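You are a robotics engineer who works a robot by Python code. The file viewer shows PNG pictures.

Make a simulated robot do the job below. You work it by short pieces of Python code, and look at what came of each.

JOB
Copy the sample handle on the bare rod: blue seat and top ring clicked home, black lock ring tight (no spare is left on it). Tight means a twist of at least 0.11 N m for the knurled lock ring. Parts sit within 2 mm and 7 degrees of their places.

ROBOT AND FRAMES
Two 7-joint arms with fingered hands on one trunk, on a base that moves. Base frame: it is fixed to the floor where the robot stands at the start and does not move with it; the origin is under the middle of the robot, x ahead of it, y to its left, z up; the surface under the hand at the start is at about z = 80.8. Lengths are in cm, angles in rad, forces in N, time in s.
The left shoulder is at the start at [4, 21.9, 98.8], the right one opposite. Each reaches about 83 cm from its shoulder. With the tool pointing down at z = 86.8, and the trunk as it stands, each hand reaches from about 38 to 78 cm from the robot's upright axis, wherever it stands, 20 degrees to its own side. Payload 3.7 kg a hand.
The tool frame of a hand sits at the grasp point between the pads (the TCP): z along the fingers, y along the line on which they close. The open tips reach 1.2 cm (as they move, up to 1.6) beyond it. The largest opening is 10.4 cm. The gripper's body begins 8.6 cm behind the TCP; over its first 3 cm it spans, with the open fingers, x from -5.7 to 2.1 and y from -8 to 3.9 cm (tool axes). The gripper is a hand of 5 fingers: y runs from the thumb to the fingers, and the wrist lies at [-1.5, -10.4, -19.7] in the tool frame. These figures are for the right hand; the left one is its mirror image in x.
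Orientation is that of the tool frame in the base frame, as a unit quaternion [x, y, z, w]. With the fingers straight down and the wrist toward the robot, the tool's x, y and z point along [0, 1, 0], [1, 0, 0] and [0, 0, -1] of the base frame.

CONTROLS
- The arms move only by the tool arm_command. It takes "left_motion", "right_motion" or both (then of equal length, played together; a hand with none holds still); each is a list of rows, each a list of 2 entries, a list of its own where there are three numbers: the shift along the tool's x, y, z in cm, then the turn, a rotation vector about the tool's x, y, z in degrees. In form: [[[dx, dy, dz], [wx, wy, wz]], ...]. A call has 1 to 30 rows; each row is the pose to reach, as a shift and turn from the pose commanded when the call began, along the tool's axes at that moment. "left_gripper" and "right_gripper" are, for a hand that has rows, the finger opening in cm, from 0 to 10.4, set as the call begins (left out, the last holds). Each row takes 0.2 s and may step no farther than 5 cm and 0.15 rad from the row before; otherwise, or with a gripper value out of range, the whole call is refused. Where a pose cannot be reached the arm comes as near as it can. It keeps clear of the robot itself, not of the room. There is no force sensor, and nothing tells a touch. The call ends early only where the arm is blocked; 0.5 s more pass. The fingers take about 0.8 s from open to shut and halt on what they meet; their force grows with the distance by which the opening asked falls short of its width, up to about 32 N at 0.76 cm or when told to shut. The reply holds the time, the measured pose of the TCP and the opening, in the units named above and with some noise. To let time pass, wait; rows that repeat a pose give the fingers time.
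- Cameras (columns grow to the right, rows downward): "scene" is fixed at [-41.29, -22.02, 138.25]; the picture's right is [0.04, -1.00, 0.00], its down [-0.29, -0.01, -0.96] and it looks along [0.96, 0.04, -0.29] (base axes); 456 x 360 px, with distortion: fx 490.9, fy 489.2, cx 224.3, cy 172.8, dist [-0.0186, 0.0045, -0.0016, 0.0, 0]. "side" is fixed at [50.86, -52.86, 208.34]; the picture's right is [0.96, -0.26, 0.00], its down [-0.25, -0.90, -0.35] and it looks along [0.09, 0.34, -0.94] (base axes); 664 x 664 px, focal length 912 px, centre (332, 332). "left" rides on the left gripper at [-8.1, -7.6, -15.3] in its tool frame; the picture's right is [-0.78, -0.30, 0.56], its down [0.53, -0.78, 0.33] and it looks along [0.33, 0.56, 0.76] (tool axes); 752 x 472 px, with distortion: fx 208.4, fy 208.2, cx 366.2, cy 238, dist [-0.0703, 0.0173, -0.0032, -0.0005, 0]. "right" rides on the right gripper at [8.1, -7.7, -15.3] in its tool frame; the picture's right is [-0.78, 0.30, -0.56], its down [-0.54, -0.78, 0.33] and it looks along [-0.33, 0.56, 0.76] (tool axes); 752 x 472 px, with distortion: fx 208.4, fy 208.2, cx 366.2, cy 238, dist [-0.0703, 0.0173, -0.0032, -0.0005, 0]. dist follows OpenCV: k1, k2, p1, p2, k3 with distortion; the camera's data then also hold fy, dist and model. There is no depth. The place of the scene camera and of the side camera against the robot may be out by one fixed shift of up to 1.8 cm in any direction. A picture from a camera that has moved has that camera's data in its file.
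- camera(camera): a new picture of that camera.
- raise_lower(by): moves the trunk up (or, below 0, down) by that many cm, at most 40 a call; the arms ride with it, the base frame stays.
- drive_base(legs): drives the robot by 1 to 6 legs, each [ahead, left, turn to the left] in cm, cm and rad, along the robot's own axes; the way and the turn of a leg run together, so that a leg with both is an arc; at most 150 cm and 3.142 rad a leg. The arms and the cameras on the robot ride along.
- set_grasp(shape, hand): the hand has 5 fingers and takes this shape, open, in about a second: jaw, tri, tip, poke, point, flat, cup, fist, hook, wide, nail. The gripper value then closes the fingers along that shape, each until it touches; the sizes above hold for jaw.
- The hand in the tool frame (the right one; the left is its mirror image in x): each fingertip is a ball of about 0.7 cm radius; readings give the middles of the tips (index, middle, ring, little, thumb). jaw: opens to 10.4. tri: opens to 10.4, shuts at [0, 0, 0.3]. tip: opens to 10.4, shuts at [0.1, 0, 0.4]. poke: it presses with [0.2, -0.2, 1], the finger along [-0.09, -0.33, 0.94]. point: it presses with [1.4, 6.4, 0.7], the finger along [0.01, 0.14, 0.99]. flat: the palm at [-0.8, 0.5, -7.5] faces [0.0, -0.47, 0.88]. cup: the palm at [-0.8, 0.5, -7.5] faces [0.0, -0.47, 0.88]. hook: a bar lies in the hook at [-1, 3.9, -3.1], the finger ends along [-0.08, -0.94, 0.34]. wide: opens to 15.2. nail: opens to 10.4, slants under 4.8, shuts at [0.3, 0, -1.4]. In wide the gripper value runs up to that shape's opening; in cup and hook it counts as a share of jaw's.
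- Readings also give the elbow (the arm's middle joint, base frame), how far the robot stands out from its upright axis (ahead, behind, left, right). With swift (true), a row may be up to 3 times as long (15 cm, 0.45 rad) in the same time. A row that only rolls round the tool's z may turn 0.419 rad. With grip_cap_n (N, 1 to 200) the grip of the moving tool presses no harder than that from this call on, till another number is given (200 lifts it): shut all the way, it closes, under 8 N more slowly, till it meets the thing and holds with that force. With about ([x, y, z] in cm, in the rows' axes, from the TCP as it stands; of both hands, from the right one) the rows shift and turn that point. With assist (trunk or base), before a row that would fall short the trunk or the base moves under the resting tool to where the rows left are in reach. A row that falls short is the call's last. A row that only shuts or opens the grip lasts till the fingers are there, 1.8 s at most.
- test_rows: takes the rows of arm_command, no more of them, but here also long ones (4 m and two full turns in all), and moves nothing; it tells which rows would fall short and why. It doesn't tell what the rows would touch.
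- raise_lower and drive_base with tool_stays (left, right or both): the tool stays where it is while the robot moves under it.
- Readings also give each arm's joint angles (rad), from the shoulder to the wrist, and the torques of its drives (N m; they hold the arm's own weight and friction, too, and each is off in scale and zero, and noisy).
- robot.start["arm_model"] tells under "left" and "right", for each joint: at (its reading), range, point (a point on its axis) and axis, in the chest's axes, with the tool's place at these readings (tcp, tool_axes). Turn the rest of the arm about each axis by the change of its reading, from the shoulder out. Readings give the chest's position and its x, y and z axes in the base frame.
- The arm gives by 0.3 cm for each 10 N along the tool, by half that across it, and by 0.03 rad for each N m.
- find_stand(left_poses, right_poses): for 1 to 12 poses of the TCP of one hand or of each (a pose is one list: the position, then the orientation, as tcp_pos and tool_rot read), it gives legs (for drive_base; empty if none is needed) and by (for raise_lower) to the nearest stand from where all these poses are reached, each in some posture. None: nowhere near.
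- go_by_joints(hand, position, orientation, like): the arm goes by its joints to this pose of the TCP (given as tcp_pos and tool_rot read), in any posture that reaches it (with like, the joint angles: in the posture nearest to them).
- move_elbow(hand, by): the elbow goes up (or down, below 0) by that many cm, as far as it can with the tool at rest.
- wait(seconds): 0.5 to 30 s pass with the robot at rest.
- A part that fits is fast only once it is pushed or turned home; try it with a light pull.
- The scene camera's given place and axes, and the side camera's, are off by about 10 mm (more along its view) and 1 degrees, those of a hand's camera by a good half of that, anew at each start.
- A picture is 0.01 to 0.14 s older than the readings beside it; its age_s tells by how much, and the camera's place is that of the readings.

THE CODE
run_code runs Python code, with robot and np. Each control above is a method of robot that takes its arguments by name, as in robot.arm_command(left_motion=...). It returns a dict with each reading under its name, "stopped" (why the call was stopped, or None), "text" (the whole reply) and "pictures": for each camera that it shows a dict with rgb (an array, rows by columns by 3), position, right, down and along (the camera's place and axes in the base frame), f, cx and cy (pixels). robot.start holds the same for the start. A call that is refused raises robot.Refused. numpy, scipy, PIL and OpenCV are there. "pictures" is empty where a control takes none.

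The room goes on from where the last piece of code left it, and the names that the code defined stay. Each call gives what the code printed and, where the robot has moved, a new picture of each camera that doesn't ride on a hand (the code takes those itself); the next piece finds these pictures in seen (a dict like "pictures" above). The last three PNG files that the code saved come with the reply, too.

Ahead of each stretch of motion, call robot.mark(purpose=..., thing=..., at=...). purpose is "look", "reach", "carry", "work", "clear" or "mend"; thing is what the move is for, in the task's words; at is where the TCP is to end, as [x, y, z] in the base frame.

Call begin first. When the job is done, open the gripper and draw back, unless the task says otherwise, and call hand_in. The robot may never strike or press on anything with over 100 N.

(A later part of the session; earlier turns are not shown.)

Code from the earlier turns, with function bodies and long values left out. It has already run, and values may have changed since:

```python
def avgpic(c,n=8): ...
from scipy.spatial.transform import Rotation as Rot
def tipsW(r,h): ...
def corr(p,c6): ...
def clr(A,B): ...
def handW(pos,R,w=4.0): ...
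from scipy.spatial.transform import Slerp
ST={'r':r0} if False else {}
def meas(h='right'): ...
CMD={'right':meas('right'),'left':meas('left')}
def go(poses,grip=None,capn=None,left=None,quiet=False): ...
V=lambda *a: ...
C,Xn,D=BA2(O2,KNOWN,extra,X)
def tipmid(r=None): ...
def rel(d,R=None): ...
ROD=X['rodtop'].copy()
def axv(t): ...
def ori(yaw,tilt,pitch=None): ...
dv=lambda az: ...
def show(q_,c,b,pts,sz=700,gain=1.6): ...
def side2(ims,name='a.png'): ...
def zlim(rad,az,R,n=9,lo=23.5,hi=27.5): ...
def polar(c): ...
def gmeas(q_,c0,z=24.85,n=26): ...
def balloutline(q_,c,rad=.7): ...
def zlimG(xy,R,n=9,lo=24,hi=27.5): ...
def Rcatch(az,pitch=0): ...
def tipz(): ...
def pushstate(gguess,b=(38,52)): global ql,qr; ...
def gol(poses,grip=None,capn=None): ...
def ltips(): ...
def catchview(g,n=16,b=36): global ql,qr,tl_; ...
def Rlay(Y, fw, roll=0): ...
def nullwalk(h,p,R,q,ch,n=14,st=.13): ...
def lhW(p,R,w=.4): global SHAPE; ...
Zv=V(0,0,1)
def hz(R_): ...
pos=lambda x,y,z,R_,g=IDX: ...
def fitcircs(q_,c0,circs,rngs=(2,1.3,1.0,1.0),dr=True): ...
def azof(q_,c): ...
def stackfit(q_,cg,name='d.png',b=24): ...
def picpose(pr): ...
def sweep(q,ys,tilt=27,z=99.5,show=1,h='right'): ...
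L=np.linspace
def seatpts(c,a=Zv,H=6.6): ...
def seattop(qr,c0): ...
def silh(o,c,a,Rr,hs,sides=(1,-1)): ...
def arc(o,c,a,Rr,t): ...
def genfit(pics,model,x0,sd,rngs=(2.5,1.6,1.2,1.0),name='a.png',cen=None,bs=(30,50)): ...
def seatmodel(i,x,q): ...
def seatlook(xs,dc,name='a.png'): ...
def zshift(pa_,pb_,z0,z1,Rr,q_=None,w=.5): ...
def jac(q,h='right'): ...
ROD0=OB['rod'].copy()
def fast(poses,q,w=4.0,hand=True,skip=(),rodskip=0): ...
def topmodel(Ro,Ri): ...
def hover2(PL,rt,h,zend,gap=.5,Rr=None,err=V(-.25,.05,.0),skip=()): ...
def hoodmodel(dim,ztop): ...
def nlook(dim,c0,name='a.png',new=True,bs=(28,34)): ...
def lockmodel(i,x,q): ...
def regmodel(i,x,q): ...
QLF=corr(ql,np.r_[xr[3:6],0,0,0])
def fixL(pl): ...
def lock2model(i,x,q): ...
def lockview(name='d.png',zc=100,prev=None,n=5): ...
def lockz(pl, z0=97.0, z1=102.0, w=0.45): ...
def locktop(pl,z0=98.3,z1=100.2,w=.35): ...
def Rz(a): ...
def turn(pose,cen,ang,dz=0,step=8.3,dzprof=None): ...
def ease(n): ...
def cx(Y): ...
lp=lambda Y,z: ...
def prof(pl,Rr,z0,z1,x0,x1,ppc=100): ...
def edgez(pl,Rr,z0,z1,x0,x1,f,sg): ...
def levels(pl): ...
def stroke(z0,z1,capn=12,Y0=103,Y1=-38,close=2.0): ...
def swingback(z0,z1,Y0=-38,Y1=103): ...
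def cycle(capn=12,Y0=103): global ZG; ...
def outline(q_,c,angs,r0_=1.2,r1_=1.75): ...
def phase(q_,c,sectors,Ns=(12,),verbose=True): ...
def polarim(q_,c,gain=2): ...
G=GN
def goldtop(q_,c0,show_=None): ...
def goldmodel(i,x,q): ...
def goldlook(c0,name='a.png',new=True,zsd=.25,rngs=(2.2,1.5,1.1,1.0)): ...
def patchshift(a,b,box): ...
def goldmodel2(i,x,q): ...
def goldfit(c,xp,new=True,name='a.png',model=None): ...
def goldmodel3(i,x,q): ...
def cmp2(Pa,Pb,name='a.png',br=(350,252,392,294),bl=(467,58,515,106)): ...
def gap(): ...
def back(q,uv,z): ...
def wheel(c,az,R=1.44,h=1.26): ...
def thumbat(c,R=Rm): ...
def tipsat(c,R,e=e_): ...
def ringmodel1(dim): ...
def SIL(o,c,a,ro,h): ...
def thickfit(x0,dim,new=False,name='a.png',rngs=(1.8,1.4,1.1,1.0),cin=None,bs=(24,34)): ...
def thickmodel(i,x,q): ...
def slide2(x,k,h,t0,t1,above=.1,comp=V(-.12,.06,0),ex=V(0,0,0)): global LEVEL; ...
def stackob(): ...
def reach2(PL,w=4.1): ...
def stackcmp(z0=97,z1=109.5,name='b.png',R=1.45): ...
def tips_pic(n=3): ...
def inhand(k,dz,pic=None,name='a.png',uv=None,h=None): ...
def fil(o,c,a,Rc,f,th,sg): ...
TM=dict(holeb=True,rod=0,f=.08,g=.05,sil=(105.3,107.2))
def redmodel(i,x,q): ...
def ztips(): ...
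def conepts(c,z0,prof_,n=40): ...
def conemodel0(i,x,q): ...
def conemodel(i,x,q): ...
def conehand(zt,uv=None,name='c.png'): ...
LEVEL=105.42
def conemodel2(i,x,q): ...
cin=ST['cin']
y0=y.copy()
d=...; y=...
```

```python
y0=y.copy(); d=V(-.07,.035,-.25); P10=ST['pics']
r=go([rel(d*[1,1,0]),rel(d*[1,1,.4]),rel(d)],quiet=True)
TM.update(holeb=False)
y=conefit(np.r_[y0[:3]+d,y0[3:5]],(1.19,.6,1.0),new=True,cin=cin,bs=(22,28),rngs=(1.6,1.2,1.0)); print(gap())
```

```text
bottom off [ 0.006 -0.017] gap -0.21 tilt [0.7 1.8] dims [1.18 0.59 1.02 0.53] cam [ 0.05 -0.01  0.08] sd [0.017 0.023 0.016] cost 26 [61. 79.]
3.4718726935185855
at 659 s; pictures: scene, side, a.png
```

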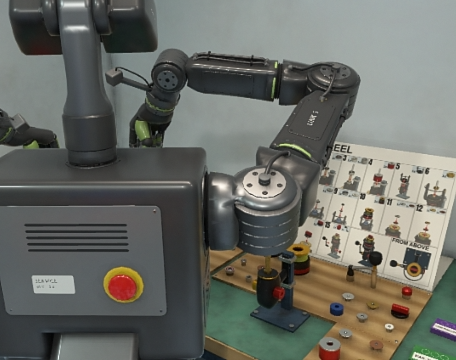

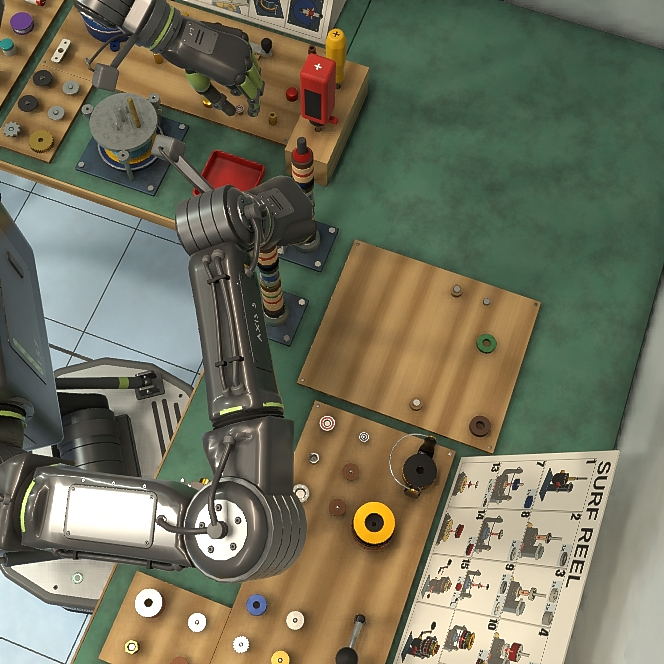

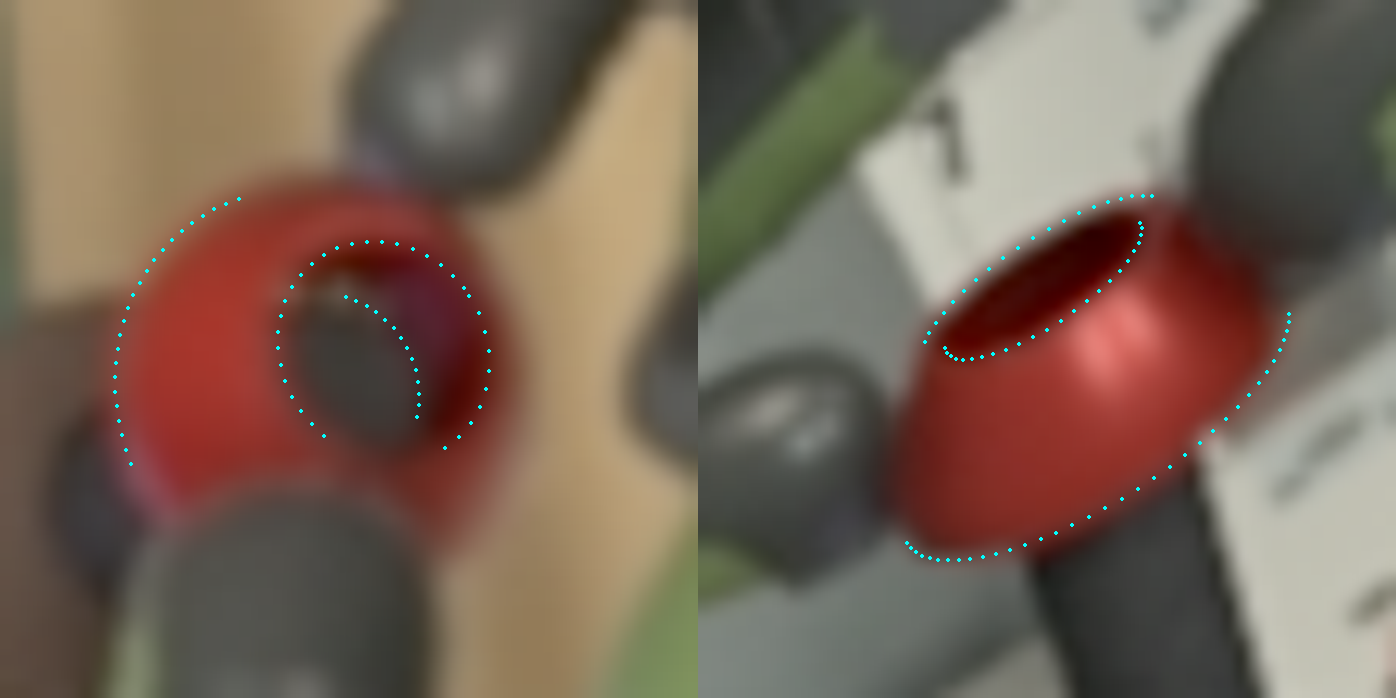

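```python
y0=y.copy(); bot=y[:3]-y[7]*axv(y[3:5]); dz=bot[2]-(LEVEL+.5); print(dz)
pa=[rel([-.03*z/dz,.02*z/dz,-z]) for z in (.35,.85,1.5,2.15,dz-.2,dz)]
sh=(tips_pic()+tipmid())/2; print(sh)
rt_=meas()[1].T@(y[:3]-(meas()[0]+picpose(ST['pics'][0])[0])/2); print(rt_)
cl=[]
for p_,R_ in pa:
    s_=np.r_[ROD[:2]-(p_+R_@rt_)[:2],0]; cl.append(round(float(clr(handW(p_+s_,R_,1.9)[8:],ROD0)),2))
print(cl); assert min(cl)>0
r=go(pa); print('gap',gap())
TM.update(rod=0)
def coneL(z0,name='a.png',new=True):
    if new: ST['pics']=(avgpic('right',4),avgpic('left',6))
    pl=fixL(ST['pics'][1])
    def m(i,x,q):
        c=V(ROD[0]+x[1]*.82,ROD[1]+x[1]*.57,x[0]); o=q['position']; return [arc(o,c+[0,0,.04],Zv,1.19,L(-1.1,1.1,30)),arc(o,c+[0,0,.98],Zv,.6,L(-1.1,1.1,16))]
    x,e=genfit2([pl],m,np.r_[z0,0],[.3,.05],cen=V(*ROD[:2],z0+.3),bs=(30,),csd=(.002,),name=None,rngs=(2.5,1.8,1.2,1.0))
    pts=np.concatenate([l[0] for l in m(0,x,pl)])
    side2([show(corr(ST['pics'][0],C['right']),V(*ROD[:2],z0+.5),30,None,700,1.6),show(pl,V(*ROD[:2],z0+.3),30,pts,700,1.7)],name)
    print('cone foot z %.2f lateral %.2f'%(x[0],x[1]),'over brown %.2f'%(x[0]-LEVEL)); return x[0]
zc=coneL(LEVEL+.5)
```

```text
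2.7561961682672234
[ 56.741  -0.104 109.601]
[ 0.219  0.074 -1.545]
[0.55, 0.37, 0.27, 0.05, 0.04, 0.08]
t 660.5 stop None tcp [ 56.69  -0.1  105.35] err [-0.109  0.15  -0.044] rot [-0.25 -0.16 -0.02] w 1.86 elbow [47.8, -38.41, 122.96] chest z 112.28
   q [1.95, 0.492, -1.534, 1.995, 1.541, -1.21, 1.21] tq [12.17, -1.0, 6.12, -0.28, 0.17, 0.34, -0.01] tips [0.33, 1.71, -1.36] [0.13, -1.7, -1.56]
gap 3.421710098766405
cone foot z 105.85 lateral -0.05 over brown 0.43
at 661 s; pictures: scene, side, a.png
```

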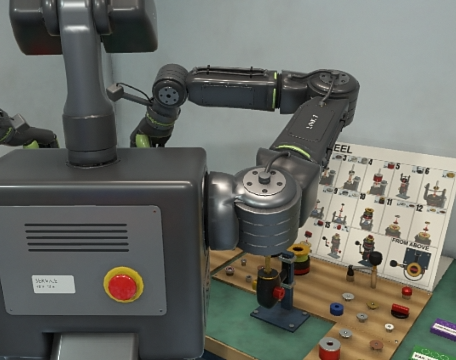

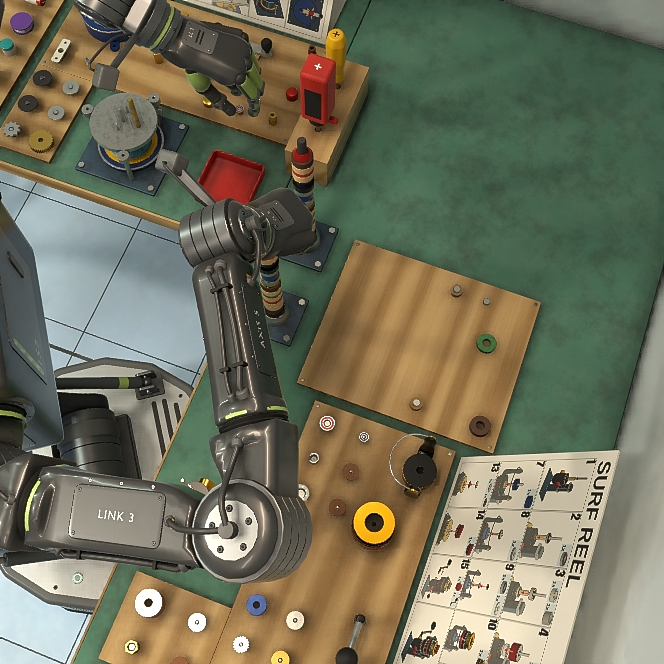

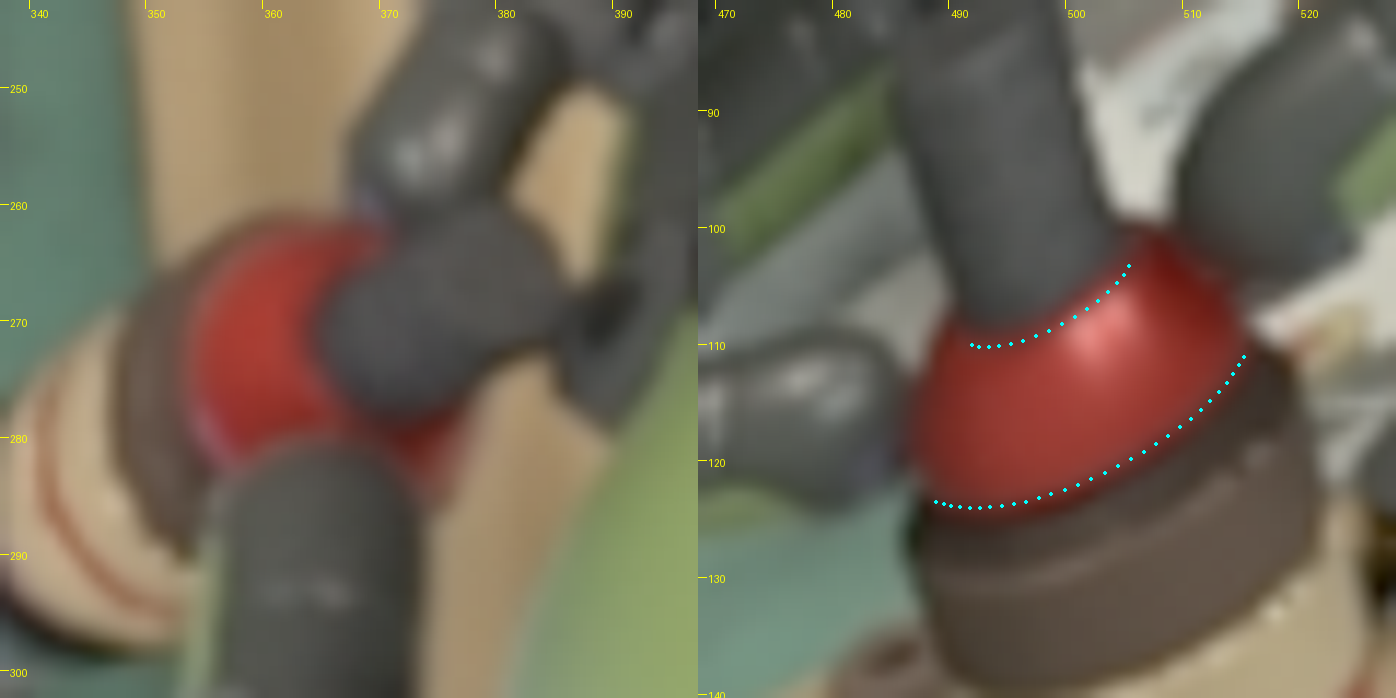

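```python
tq0=np.array(ST['r']['right_joint torques']) if 'right_joint torques' in ST['r'] else None; print([k_ for k_ in ST['r'] if 'right' in k_])
P11=ST['pics']; Z11=CMD['right'][0].copy()
robot.mark(purpose='work',thing='top ring',at=np.round(CMD['right'][0]-[0,0,.45],1).tolist())
r=go([rel([0,0,-z]) for z in (.15,.32,.5,.65,.78)],capn=12); print('gap',gap())
zc=coneL(LEVEL+.15)
```

```text
['right_tcp_pos', 'right_tool_rot', 'right_gripper_width', 'right_shape', 'right_fingertips', 'right_joint angles', 'right_joint torques', 'right_elbow', "right joints allow a turn about the tool's z of"]
t 661.9 stop None tcp [ 56.65  -0.22 104.84] err [-0.149  0.03   0.226] rot [ 0.04 -0.33 -0.12] w 1.88 elbow [47.65, -38.26, 122.57] chest z 112.28
   q [1.937, 0.496, -1.541, 2.004, 1.524, -1.201, 1.218] tq [10.82, -2.18, 4.51, 0.41, 0.59, 0.1, -0.08] tips [0.33, 1.71, -1.36] [0.22, -1.57, -1.41]
gap 3.2822248551858846
cone foot z 105.36 lateral -0.01 over brown -0.06
at 662 s; pictures: scene, side, a.png
```

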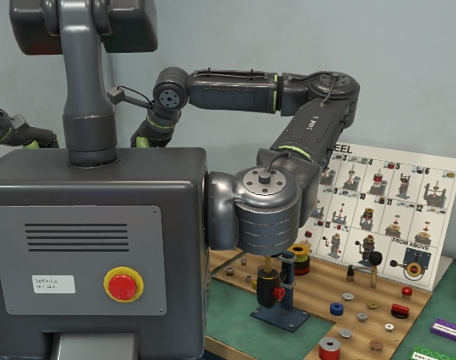

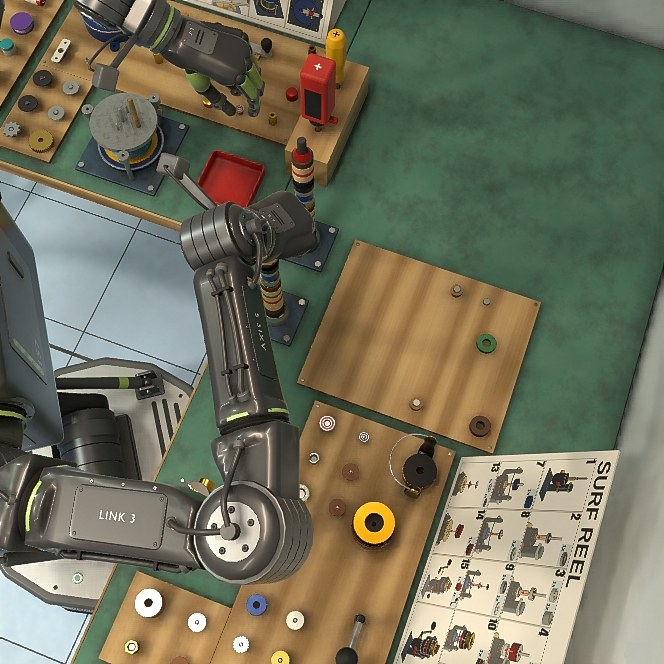

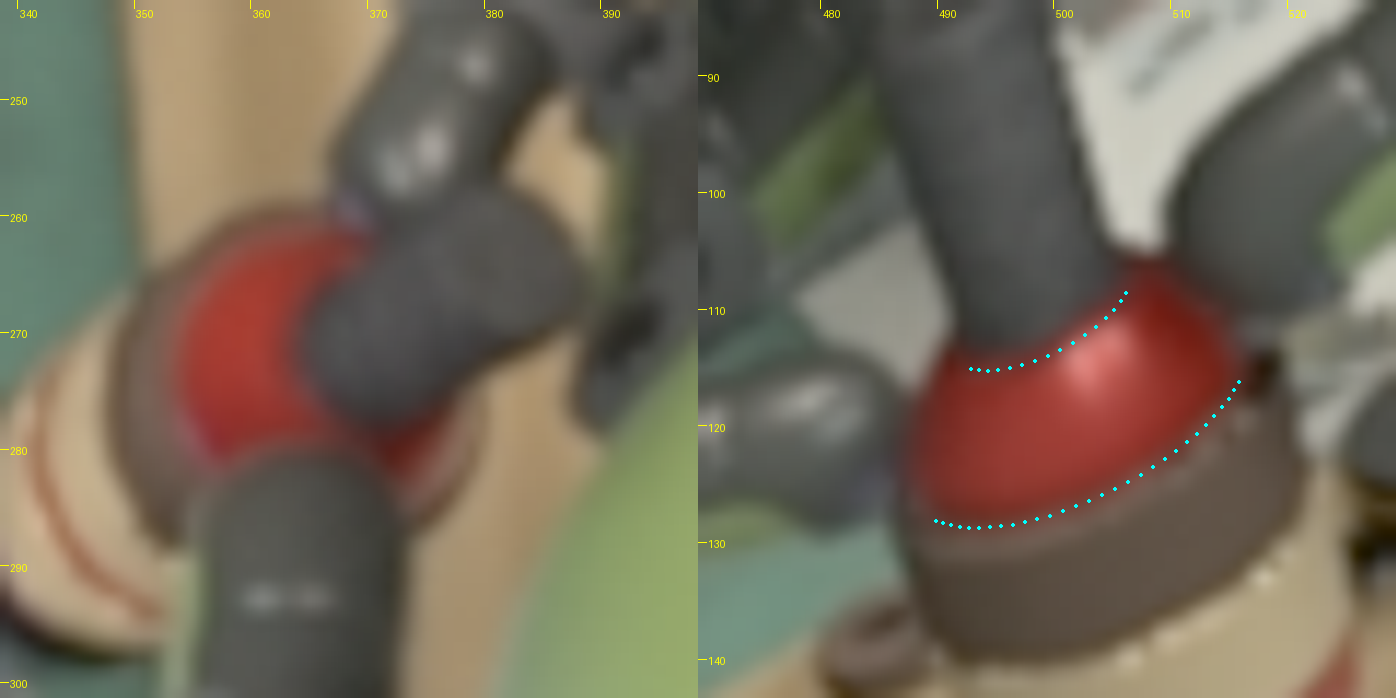

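```python
P12=ST['pics']
def force(tq0):
    q=np.array(ST['r']['right_joint angles']); J=jac(q)[:3]; dt=np.array(ST['r']['right_joint torques'])-tq0
    return np.round(np.linalg.lstsq(J.T,dt,rcond=None)[0],1)
print('force before',force(tq0))
r=go([rel([0,0,-z]) for z in (.2,.38,.5)],capn=18); print('gap',gap(),'force',force(tq0))
zc=coneL(LEVEL); P13=ST['pics']
print('cone',zshift(P12[1],P13[1],105.2,106.6,1.1,QLF),'stack',zshift(P11[1],P12[1],101.5,104.6,1.45,QLF),zshift(P12[1],P13[1],101.5,104.6,1.45,QLF))
```

```text
force before [-0.4  1.5 -4.5]
t 662.6 stop None tcp [ 56.68  -0.28 104.82] err [-0.119 -0.03   0.706] rot [ 0.23 -0.46 -0.08] w 1.93 elbow [47.32, -38.37, 122.76] chest z 112.28
   q [1.941, 0.499, -1.555, 2.005, 1.517, -1.185, 1.222] tq [7.52, -2.8, 1.47, 1.27, 0.64, -0.1, -0.13] tips [0.39, 1.71, -1.44] [0.27, -1.6, -1.64]
gap 3.3182073473488662 force [  1.2   2.9 -13.5]
cone foot z 105.36 lateral 0.05 over brown -0.06
cone [0.999 0.   ] stack [ 0.996 -0.02 ] [0.998 0.   ]
at 663 s; pictures: scene, side, a.png
```

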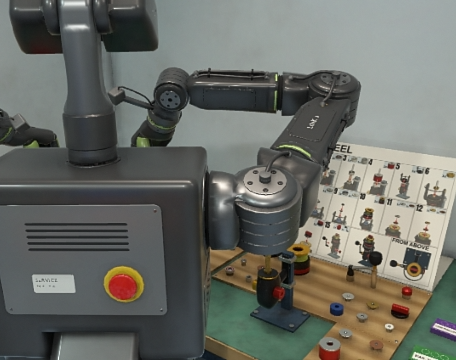

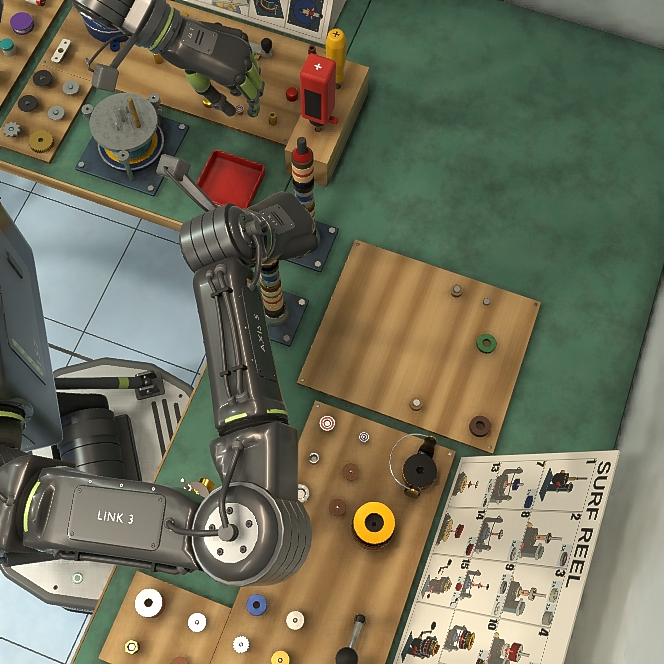

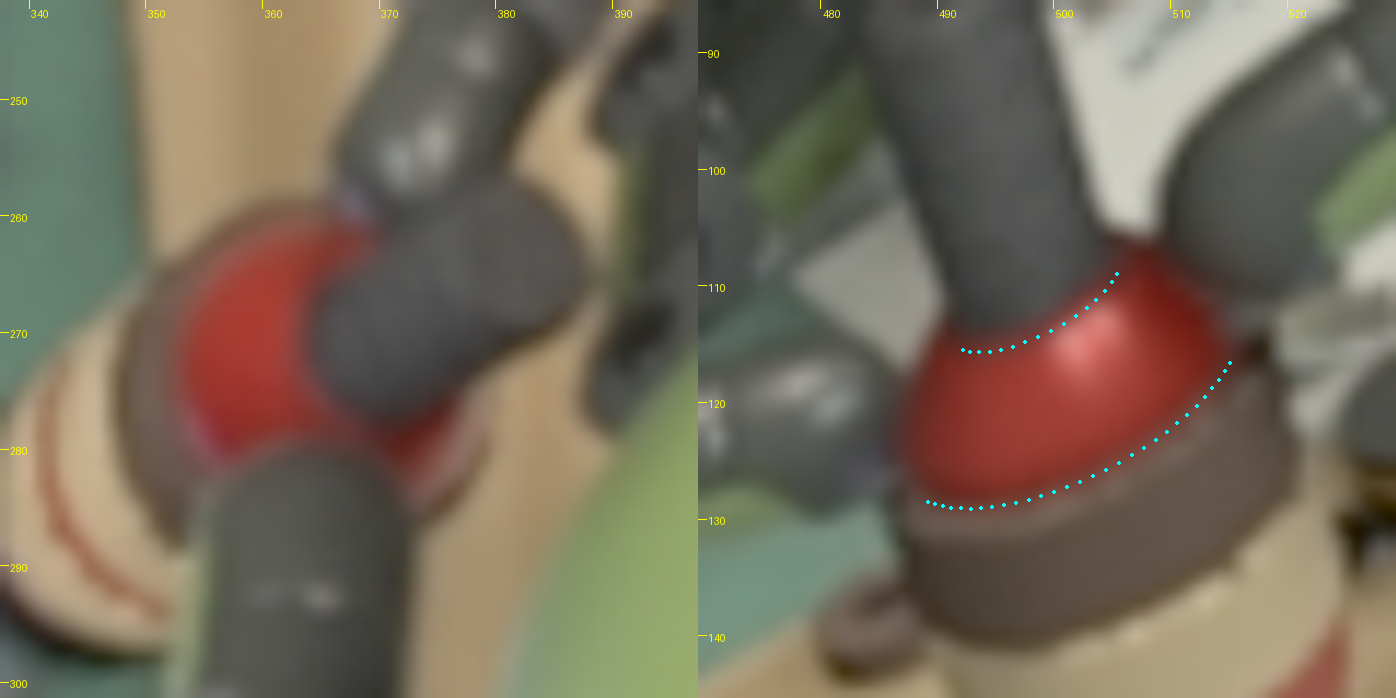

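```python
r=go([rel([0,0,.35]),rel([0,0,.68])]); print('force',force(tq0)); P14=(avgpic('right',3),avgpic('left',4))
r=go([rel([0,0,z]) for z in (.02,.15,.3,.45,.55)],capn=3); print('gap',gap(),'force',force(tq0))
zc=coneL(LEVEL); P15=ST['pics']
print('cone',zshift(P13[1],P14[1],105.2,106.6,1.1,QLF),zshift(P13[1],P15[1],105.2,106.6,1.1,QLF))
print('fingers',patchshift(P14[1],P15[1],(455,108,484,130)),patchshift(P14[1],P15[1],(511,85,540,108)))
```

```text
t 663.5 stop None tcp [ 56.69  -0.32 104.93] err [-0.109 -0.07   0.136] rot [-0.01 -0.17 -0.2 ] w 1.78 elbow [47.68, -38.4, 122.87] chest z 112.32
   q [1.944, 0.497, -1.552, 2.005, 1.525, -1.194, 1.22] tq [11.69, -3.21, 5.33, 0.47, 0.71, 0.39, 0.0] tips [0.39, 1.71, -1.44] [0.37, -1.59, -1.45]
force [-1.4  3.5 -2.8]
t 665.0 stop None tcp [ 56.57  -0.09 105.24] err [-0.229  0.16  -0.104] rot [-0.06 -0.28 -0.04] w 1.85 elbow [47.77, -38.46, 122.94] chest z 112.35
   q [1.951, 0.494, -1.543, 1.998, 1.539, -1.201, 1.213] tq [13.09, -0.16, 6.24, -0.91, 0.04, 0.26, -0.05] tips [0.29, 1.71, -1.43] [0.12, -1.55, -1.6]
gap 3.2688530098491735 force [ 0.9 -1.7  1.8]
cone foot z 105.39 lateral -0.05 over brown -0.03
cone [0.998 0.01 ] [0.994 0.03 ]
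fingers (array([-1.33, -3.01]), 15.6) (array([-2.85, -4.12]), 15.0)
at 665 s; pictures: scene, side, a.png
```

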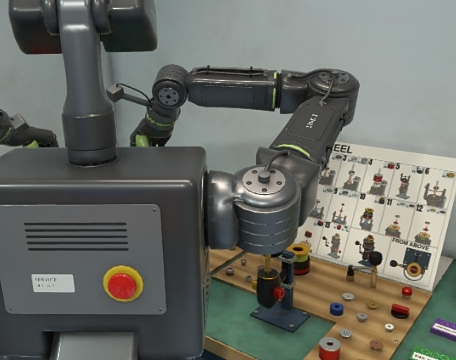

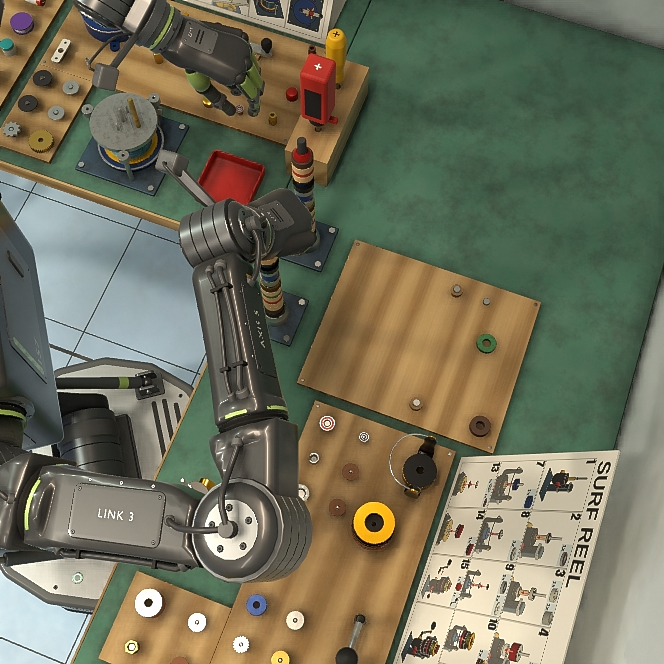

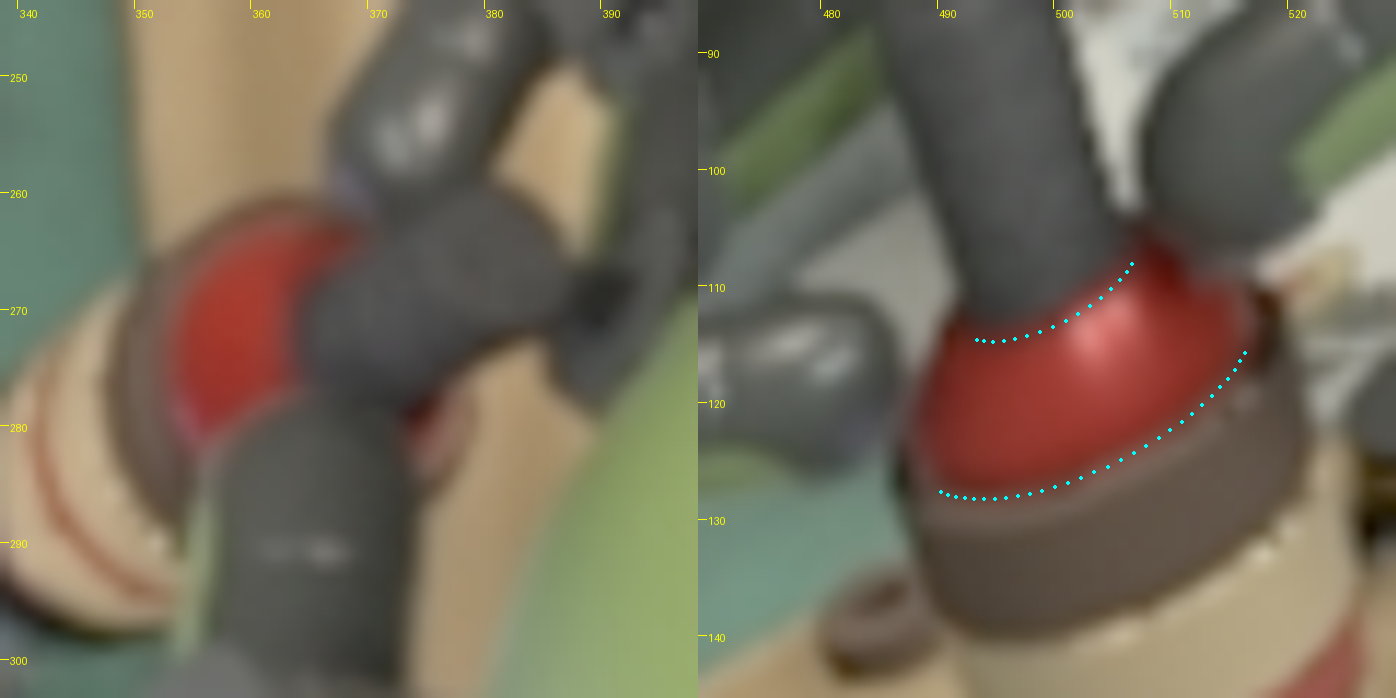

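```python
T=tipsW(ST['r'],'right'); tp=tips_pic(); print(T[[0,4]],tp,CMD['right'][0]+CMD['right'][1]@G)
R1=ori(26,13); e_=V(-.17,.08,-.03)
tgt=(V(ROD[0],ROD[1],106.1)-R1@V(.28,0,-1.47)-e_,R1)
p_,R_=CMD['right']; sl_=Slerp([0,1],Rot.from_matrix([R_,R1]))
pa=[(p_+(tgt[0]-p_)*t*V(1,1,t),sl_(t).as_matrix()) for t in (.1,.5,.85,1)]
print([round(float(clr(handW(p+e_,R,2.4)[8:],ROD0)),2) for p,R in pa], tgt[0]-p_)
robot.mark(purpose='work',thing='top ring',at=np.round(tgt[0],1).tolist())
r=go(pa,grip=2.6,capn=8); zc=coneL(LEVEL); P16=ST['pics']; print(tipsW(ST['r'],'right')[[0,4]],tips_pic())
```

```text
[[ 58.225   0.702 106.539]
 [ 55.405  -0.895 106.964]] [ 56.808  -0.076 106.551] [ 56.923  -0.256 106.81 ]
[0.11, 0.11, 0.1, 0.12] [ 0.218  0.043 -0.709]
t 666.1 stop None tcp [ 56.81  -0.09 104.68] err [-0.207  0.117  0.045] rot [-0.21 -0.16  0.23] w 2.61 elbow [47.32, -39.48, 122.14] chest z 112.36
   q [1.927, 0.532, -1.557, 2.077, 1.41, -1.14, 1.279] tq [12.25, -0.17, 6.07, -1.06, -0.58, 0.41, 0.01] tips [0.19, 2.0, -1.36] [0.27, -2.07, -1.5]
cone foot z 105.38 lateral -0.01 over brown -0.04
[[ 58.654   0.691 106.05 ]
 [ 54.982  -1.066 106.201]] [ 56.834  -0.272 105.96 ]
at 666 s; pictures: scene, side, a.png
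```

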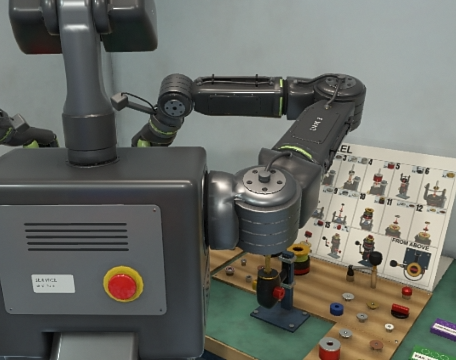

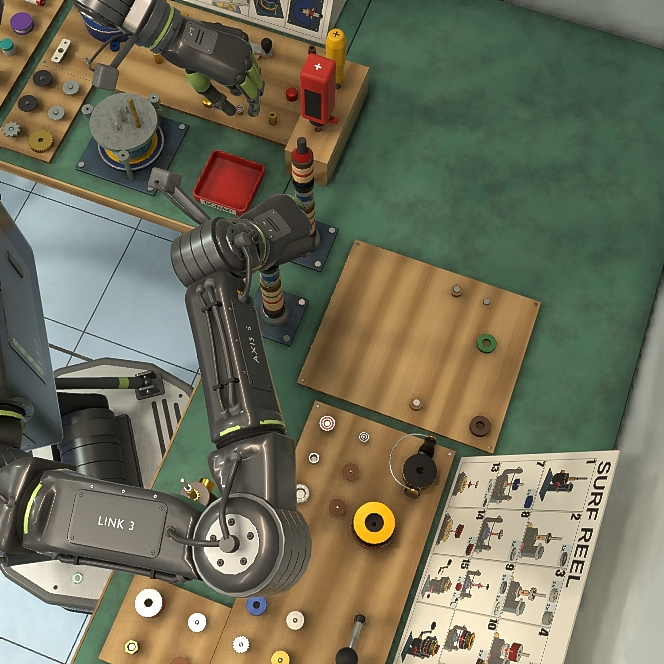

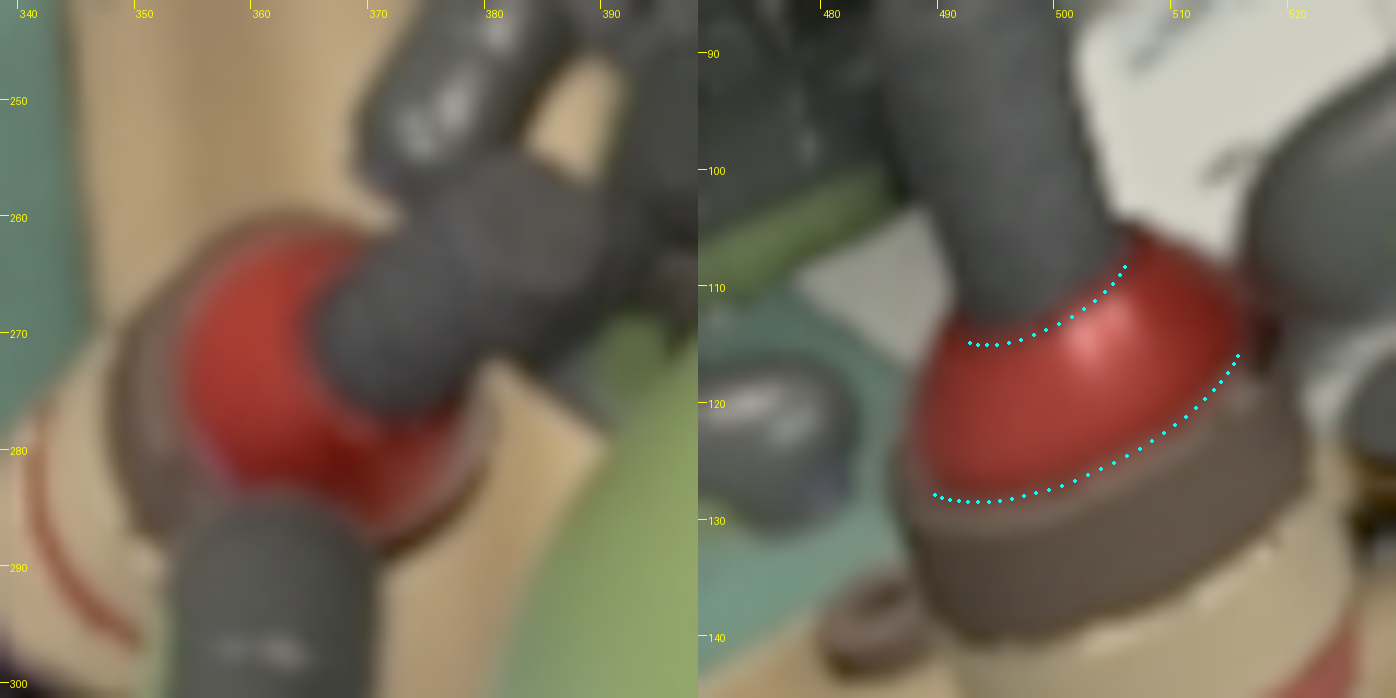

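```python
r=go([CMD['right']]*4,grip=1.35,capn=4); print('gap',gap()); tq1=np.array(r['right_joint torques']); P17=(avgpic('right',3),avgpic('left',4))
r=go([rel([0,0,z]) for z in (.1,.22,.34,.42)]); print('gap',gap(),'force',force(tq1),force(tq0))
zc=coneL(LEVEL,name='b.png'); P18=ST['pics']
print('cone',zshift(P16[1],P17[1],105.2,106.6,1.1,QLF),zshift(P16[1],P18[1],105.2,106.6,1.1,QLF))
print('fingers',patchshift(P17[1],P18[1],(455,112,484,134)),patchshift(P17[1],P18[1],(516,88,545,112)))
cmp2(P17,P18,br=(340,245,400,305),bl=(470,82,535,147))
```

```text
t 667.5 stop None tcp [ 56.79  -0.07 104.73] err [-0.227  0.137  0.095] rot [-0.21 -0.16  0.23] w 2.07 elbow [47.32, -39.48, 122.14] chest z 112.36
   q [1.927, 0.532, -1.555, 2.077, 1.41, -1.141, 1.279] tq [12.01, -0.7, 5.57, -1.03, -0.5, 0.28, 0.0] tips [0.32, 1.79, -1.27] [0.23, -1.86, -1.4]
gap 3.6534230524263136
t 668.8 stop None tcp [ 56.79  -0.09 105.  ] err [-0.227  0.117 -0.055] rot [-0.19  0.09  0.25] w 1.86 elbow [47.4, -39.3, 122.48] chest z 112.36
   q [1.932, 0.532, -1.548, 2.073, 1.421, -1.145, 1.276] tq [12.88, -1.2, 5.99, -1.6, -0.49, 0.22, -0.04] tips [0.29, 1.61, -1.36] [0.18, -1.73, -1.46]
gap 3.343306746321671 force [0.6 1.2 1.2] [ 3.6  2.  -0.1]
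cone foot z 105.38 lateral -0.01 over brown -0.04
cone [0.998 0.   ] [0.999 0.   ]
fingers (array([ 0.82, -3.89]), 6.8) (array([-2.98, -3.69]), 12.7)
at 669 s; pictures: scene, side, b.png, a.png
```

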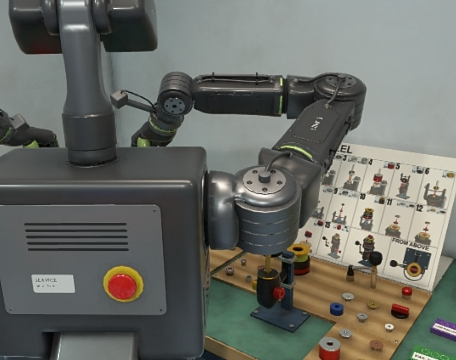

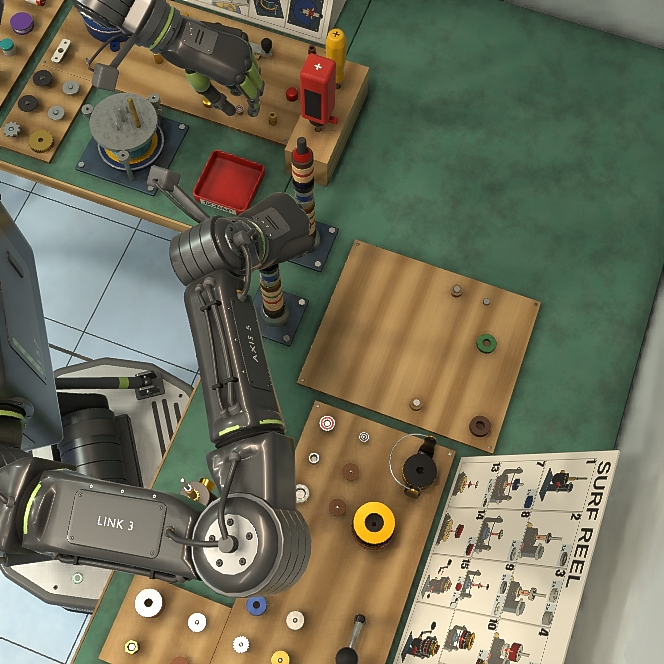

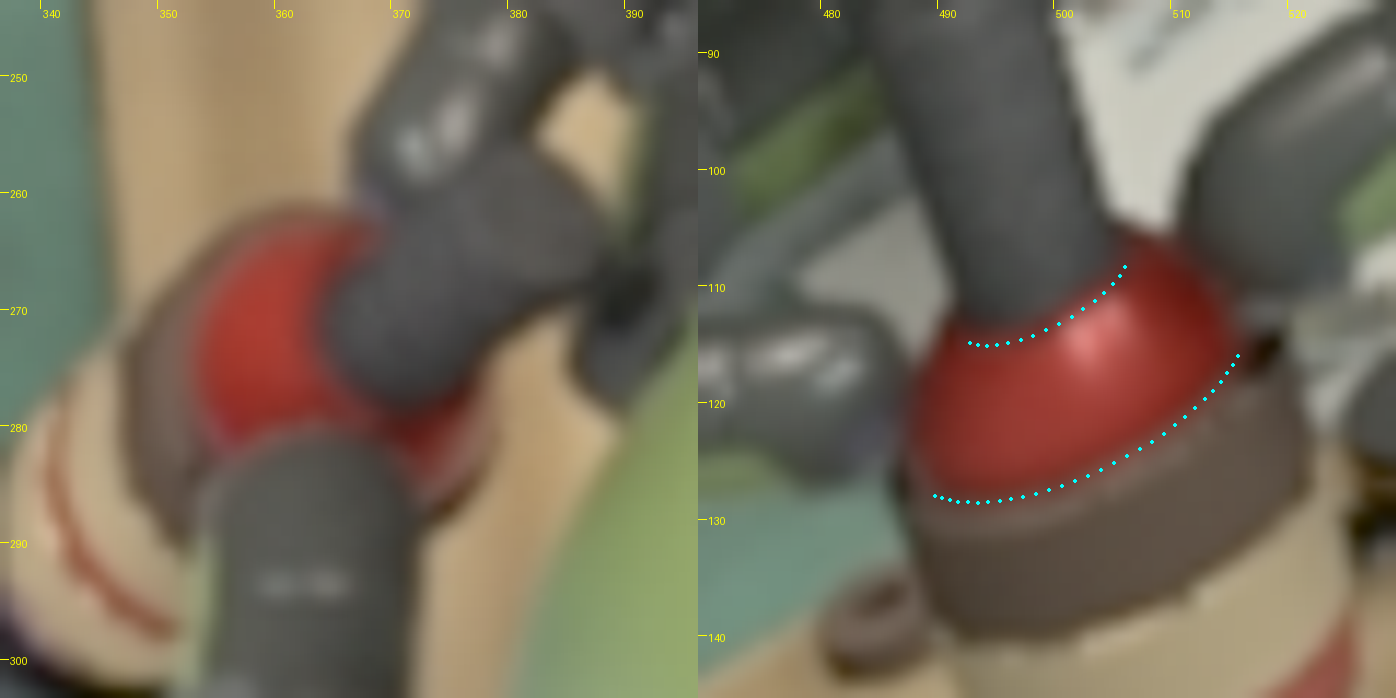

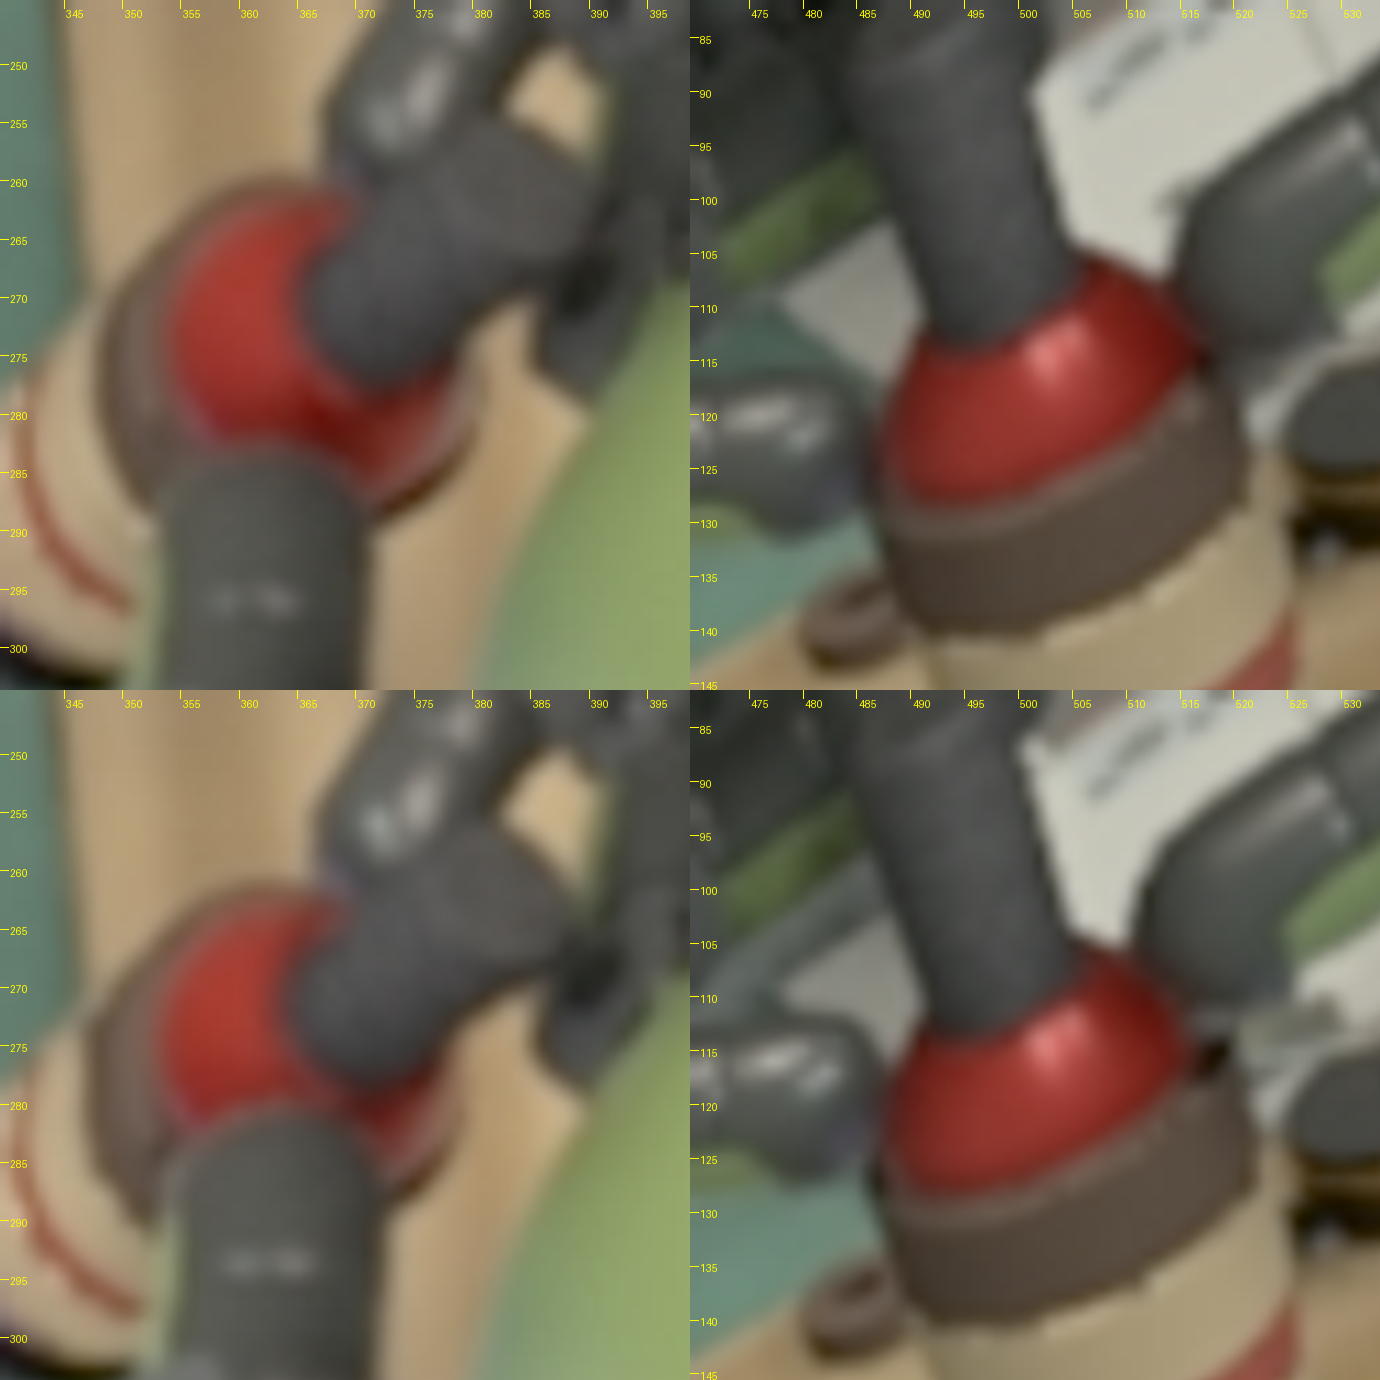

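```python
r=go([rel([0,0,z]) for z in (.12,.24,.33)]); print('gap',gap(),'force',force(tq1))
zc=coneL(LEVEL,name='b.png'); P19=ST['pics']
print('cone',zshift(P16[1],P19[1],105.2,106.6,1.1,QLF))
print('fingers',patchshift(P18[1],P19[1],(455,108,484,130)),patchshift(P18[1],P19[1],(513,84,542,108)))
```

```text
t 669.6 stop None tcp [ 56.81  -0.26 105.24] err [-0.207 -0.053 -0.145] rot [-0.41 -0.03  0.15] w 1.71 elbow [47.17, -39.33, 122.56] chest z 112.36
   q [1.936, 0.532, -1.545, 2.07, 1.429, -1.15, 1.271] tq [13.65, -0.95, 6.83, -1.82, -0.64, 0.51, -0.01] tips [0.34, 1.63, -1.27] [0.18, -1.73, -1.46]
gap 3.3691690370178815 force [0.4 1.1 3.5]
cone foot z 105.37 lateral -0.01 over brown -0.05
cone [ 0.993 -0.01 ]
fingers (array([-0.59, -1.78]), 6.3) (array([-0.91, -2.06]), 8.7)
at 670 s; pictures: scene, side, a.png, b.png
```

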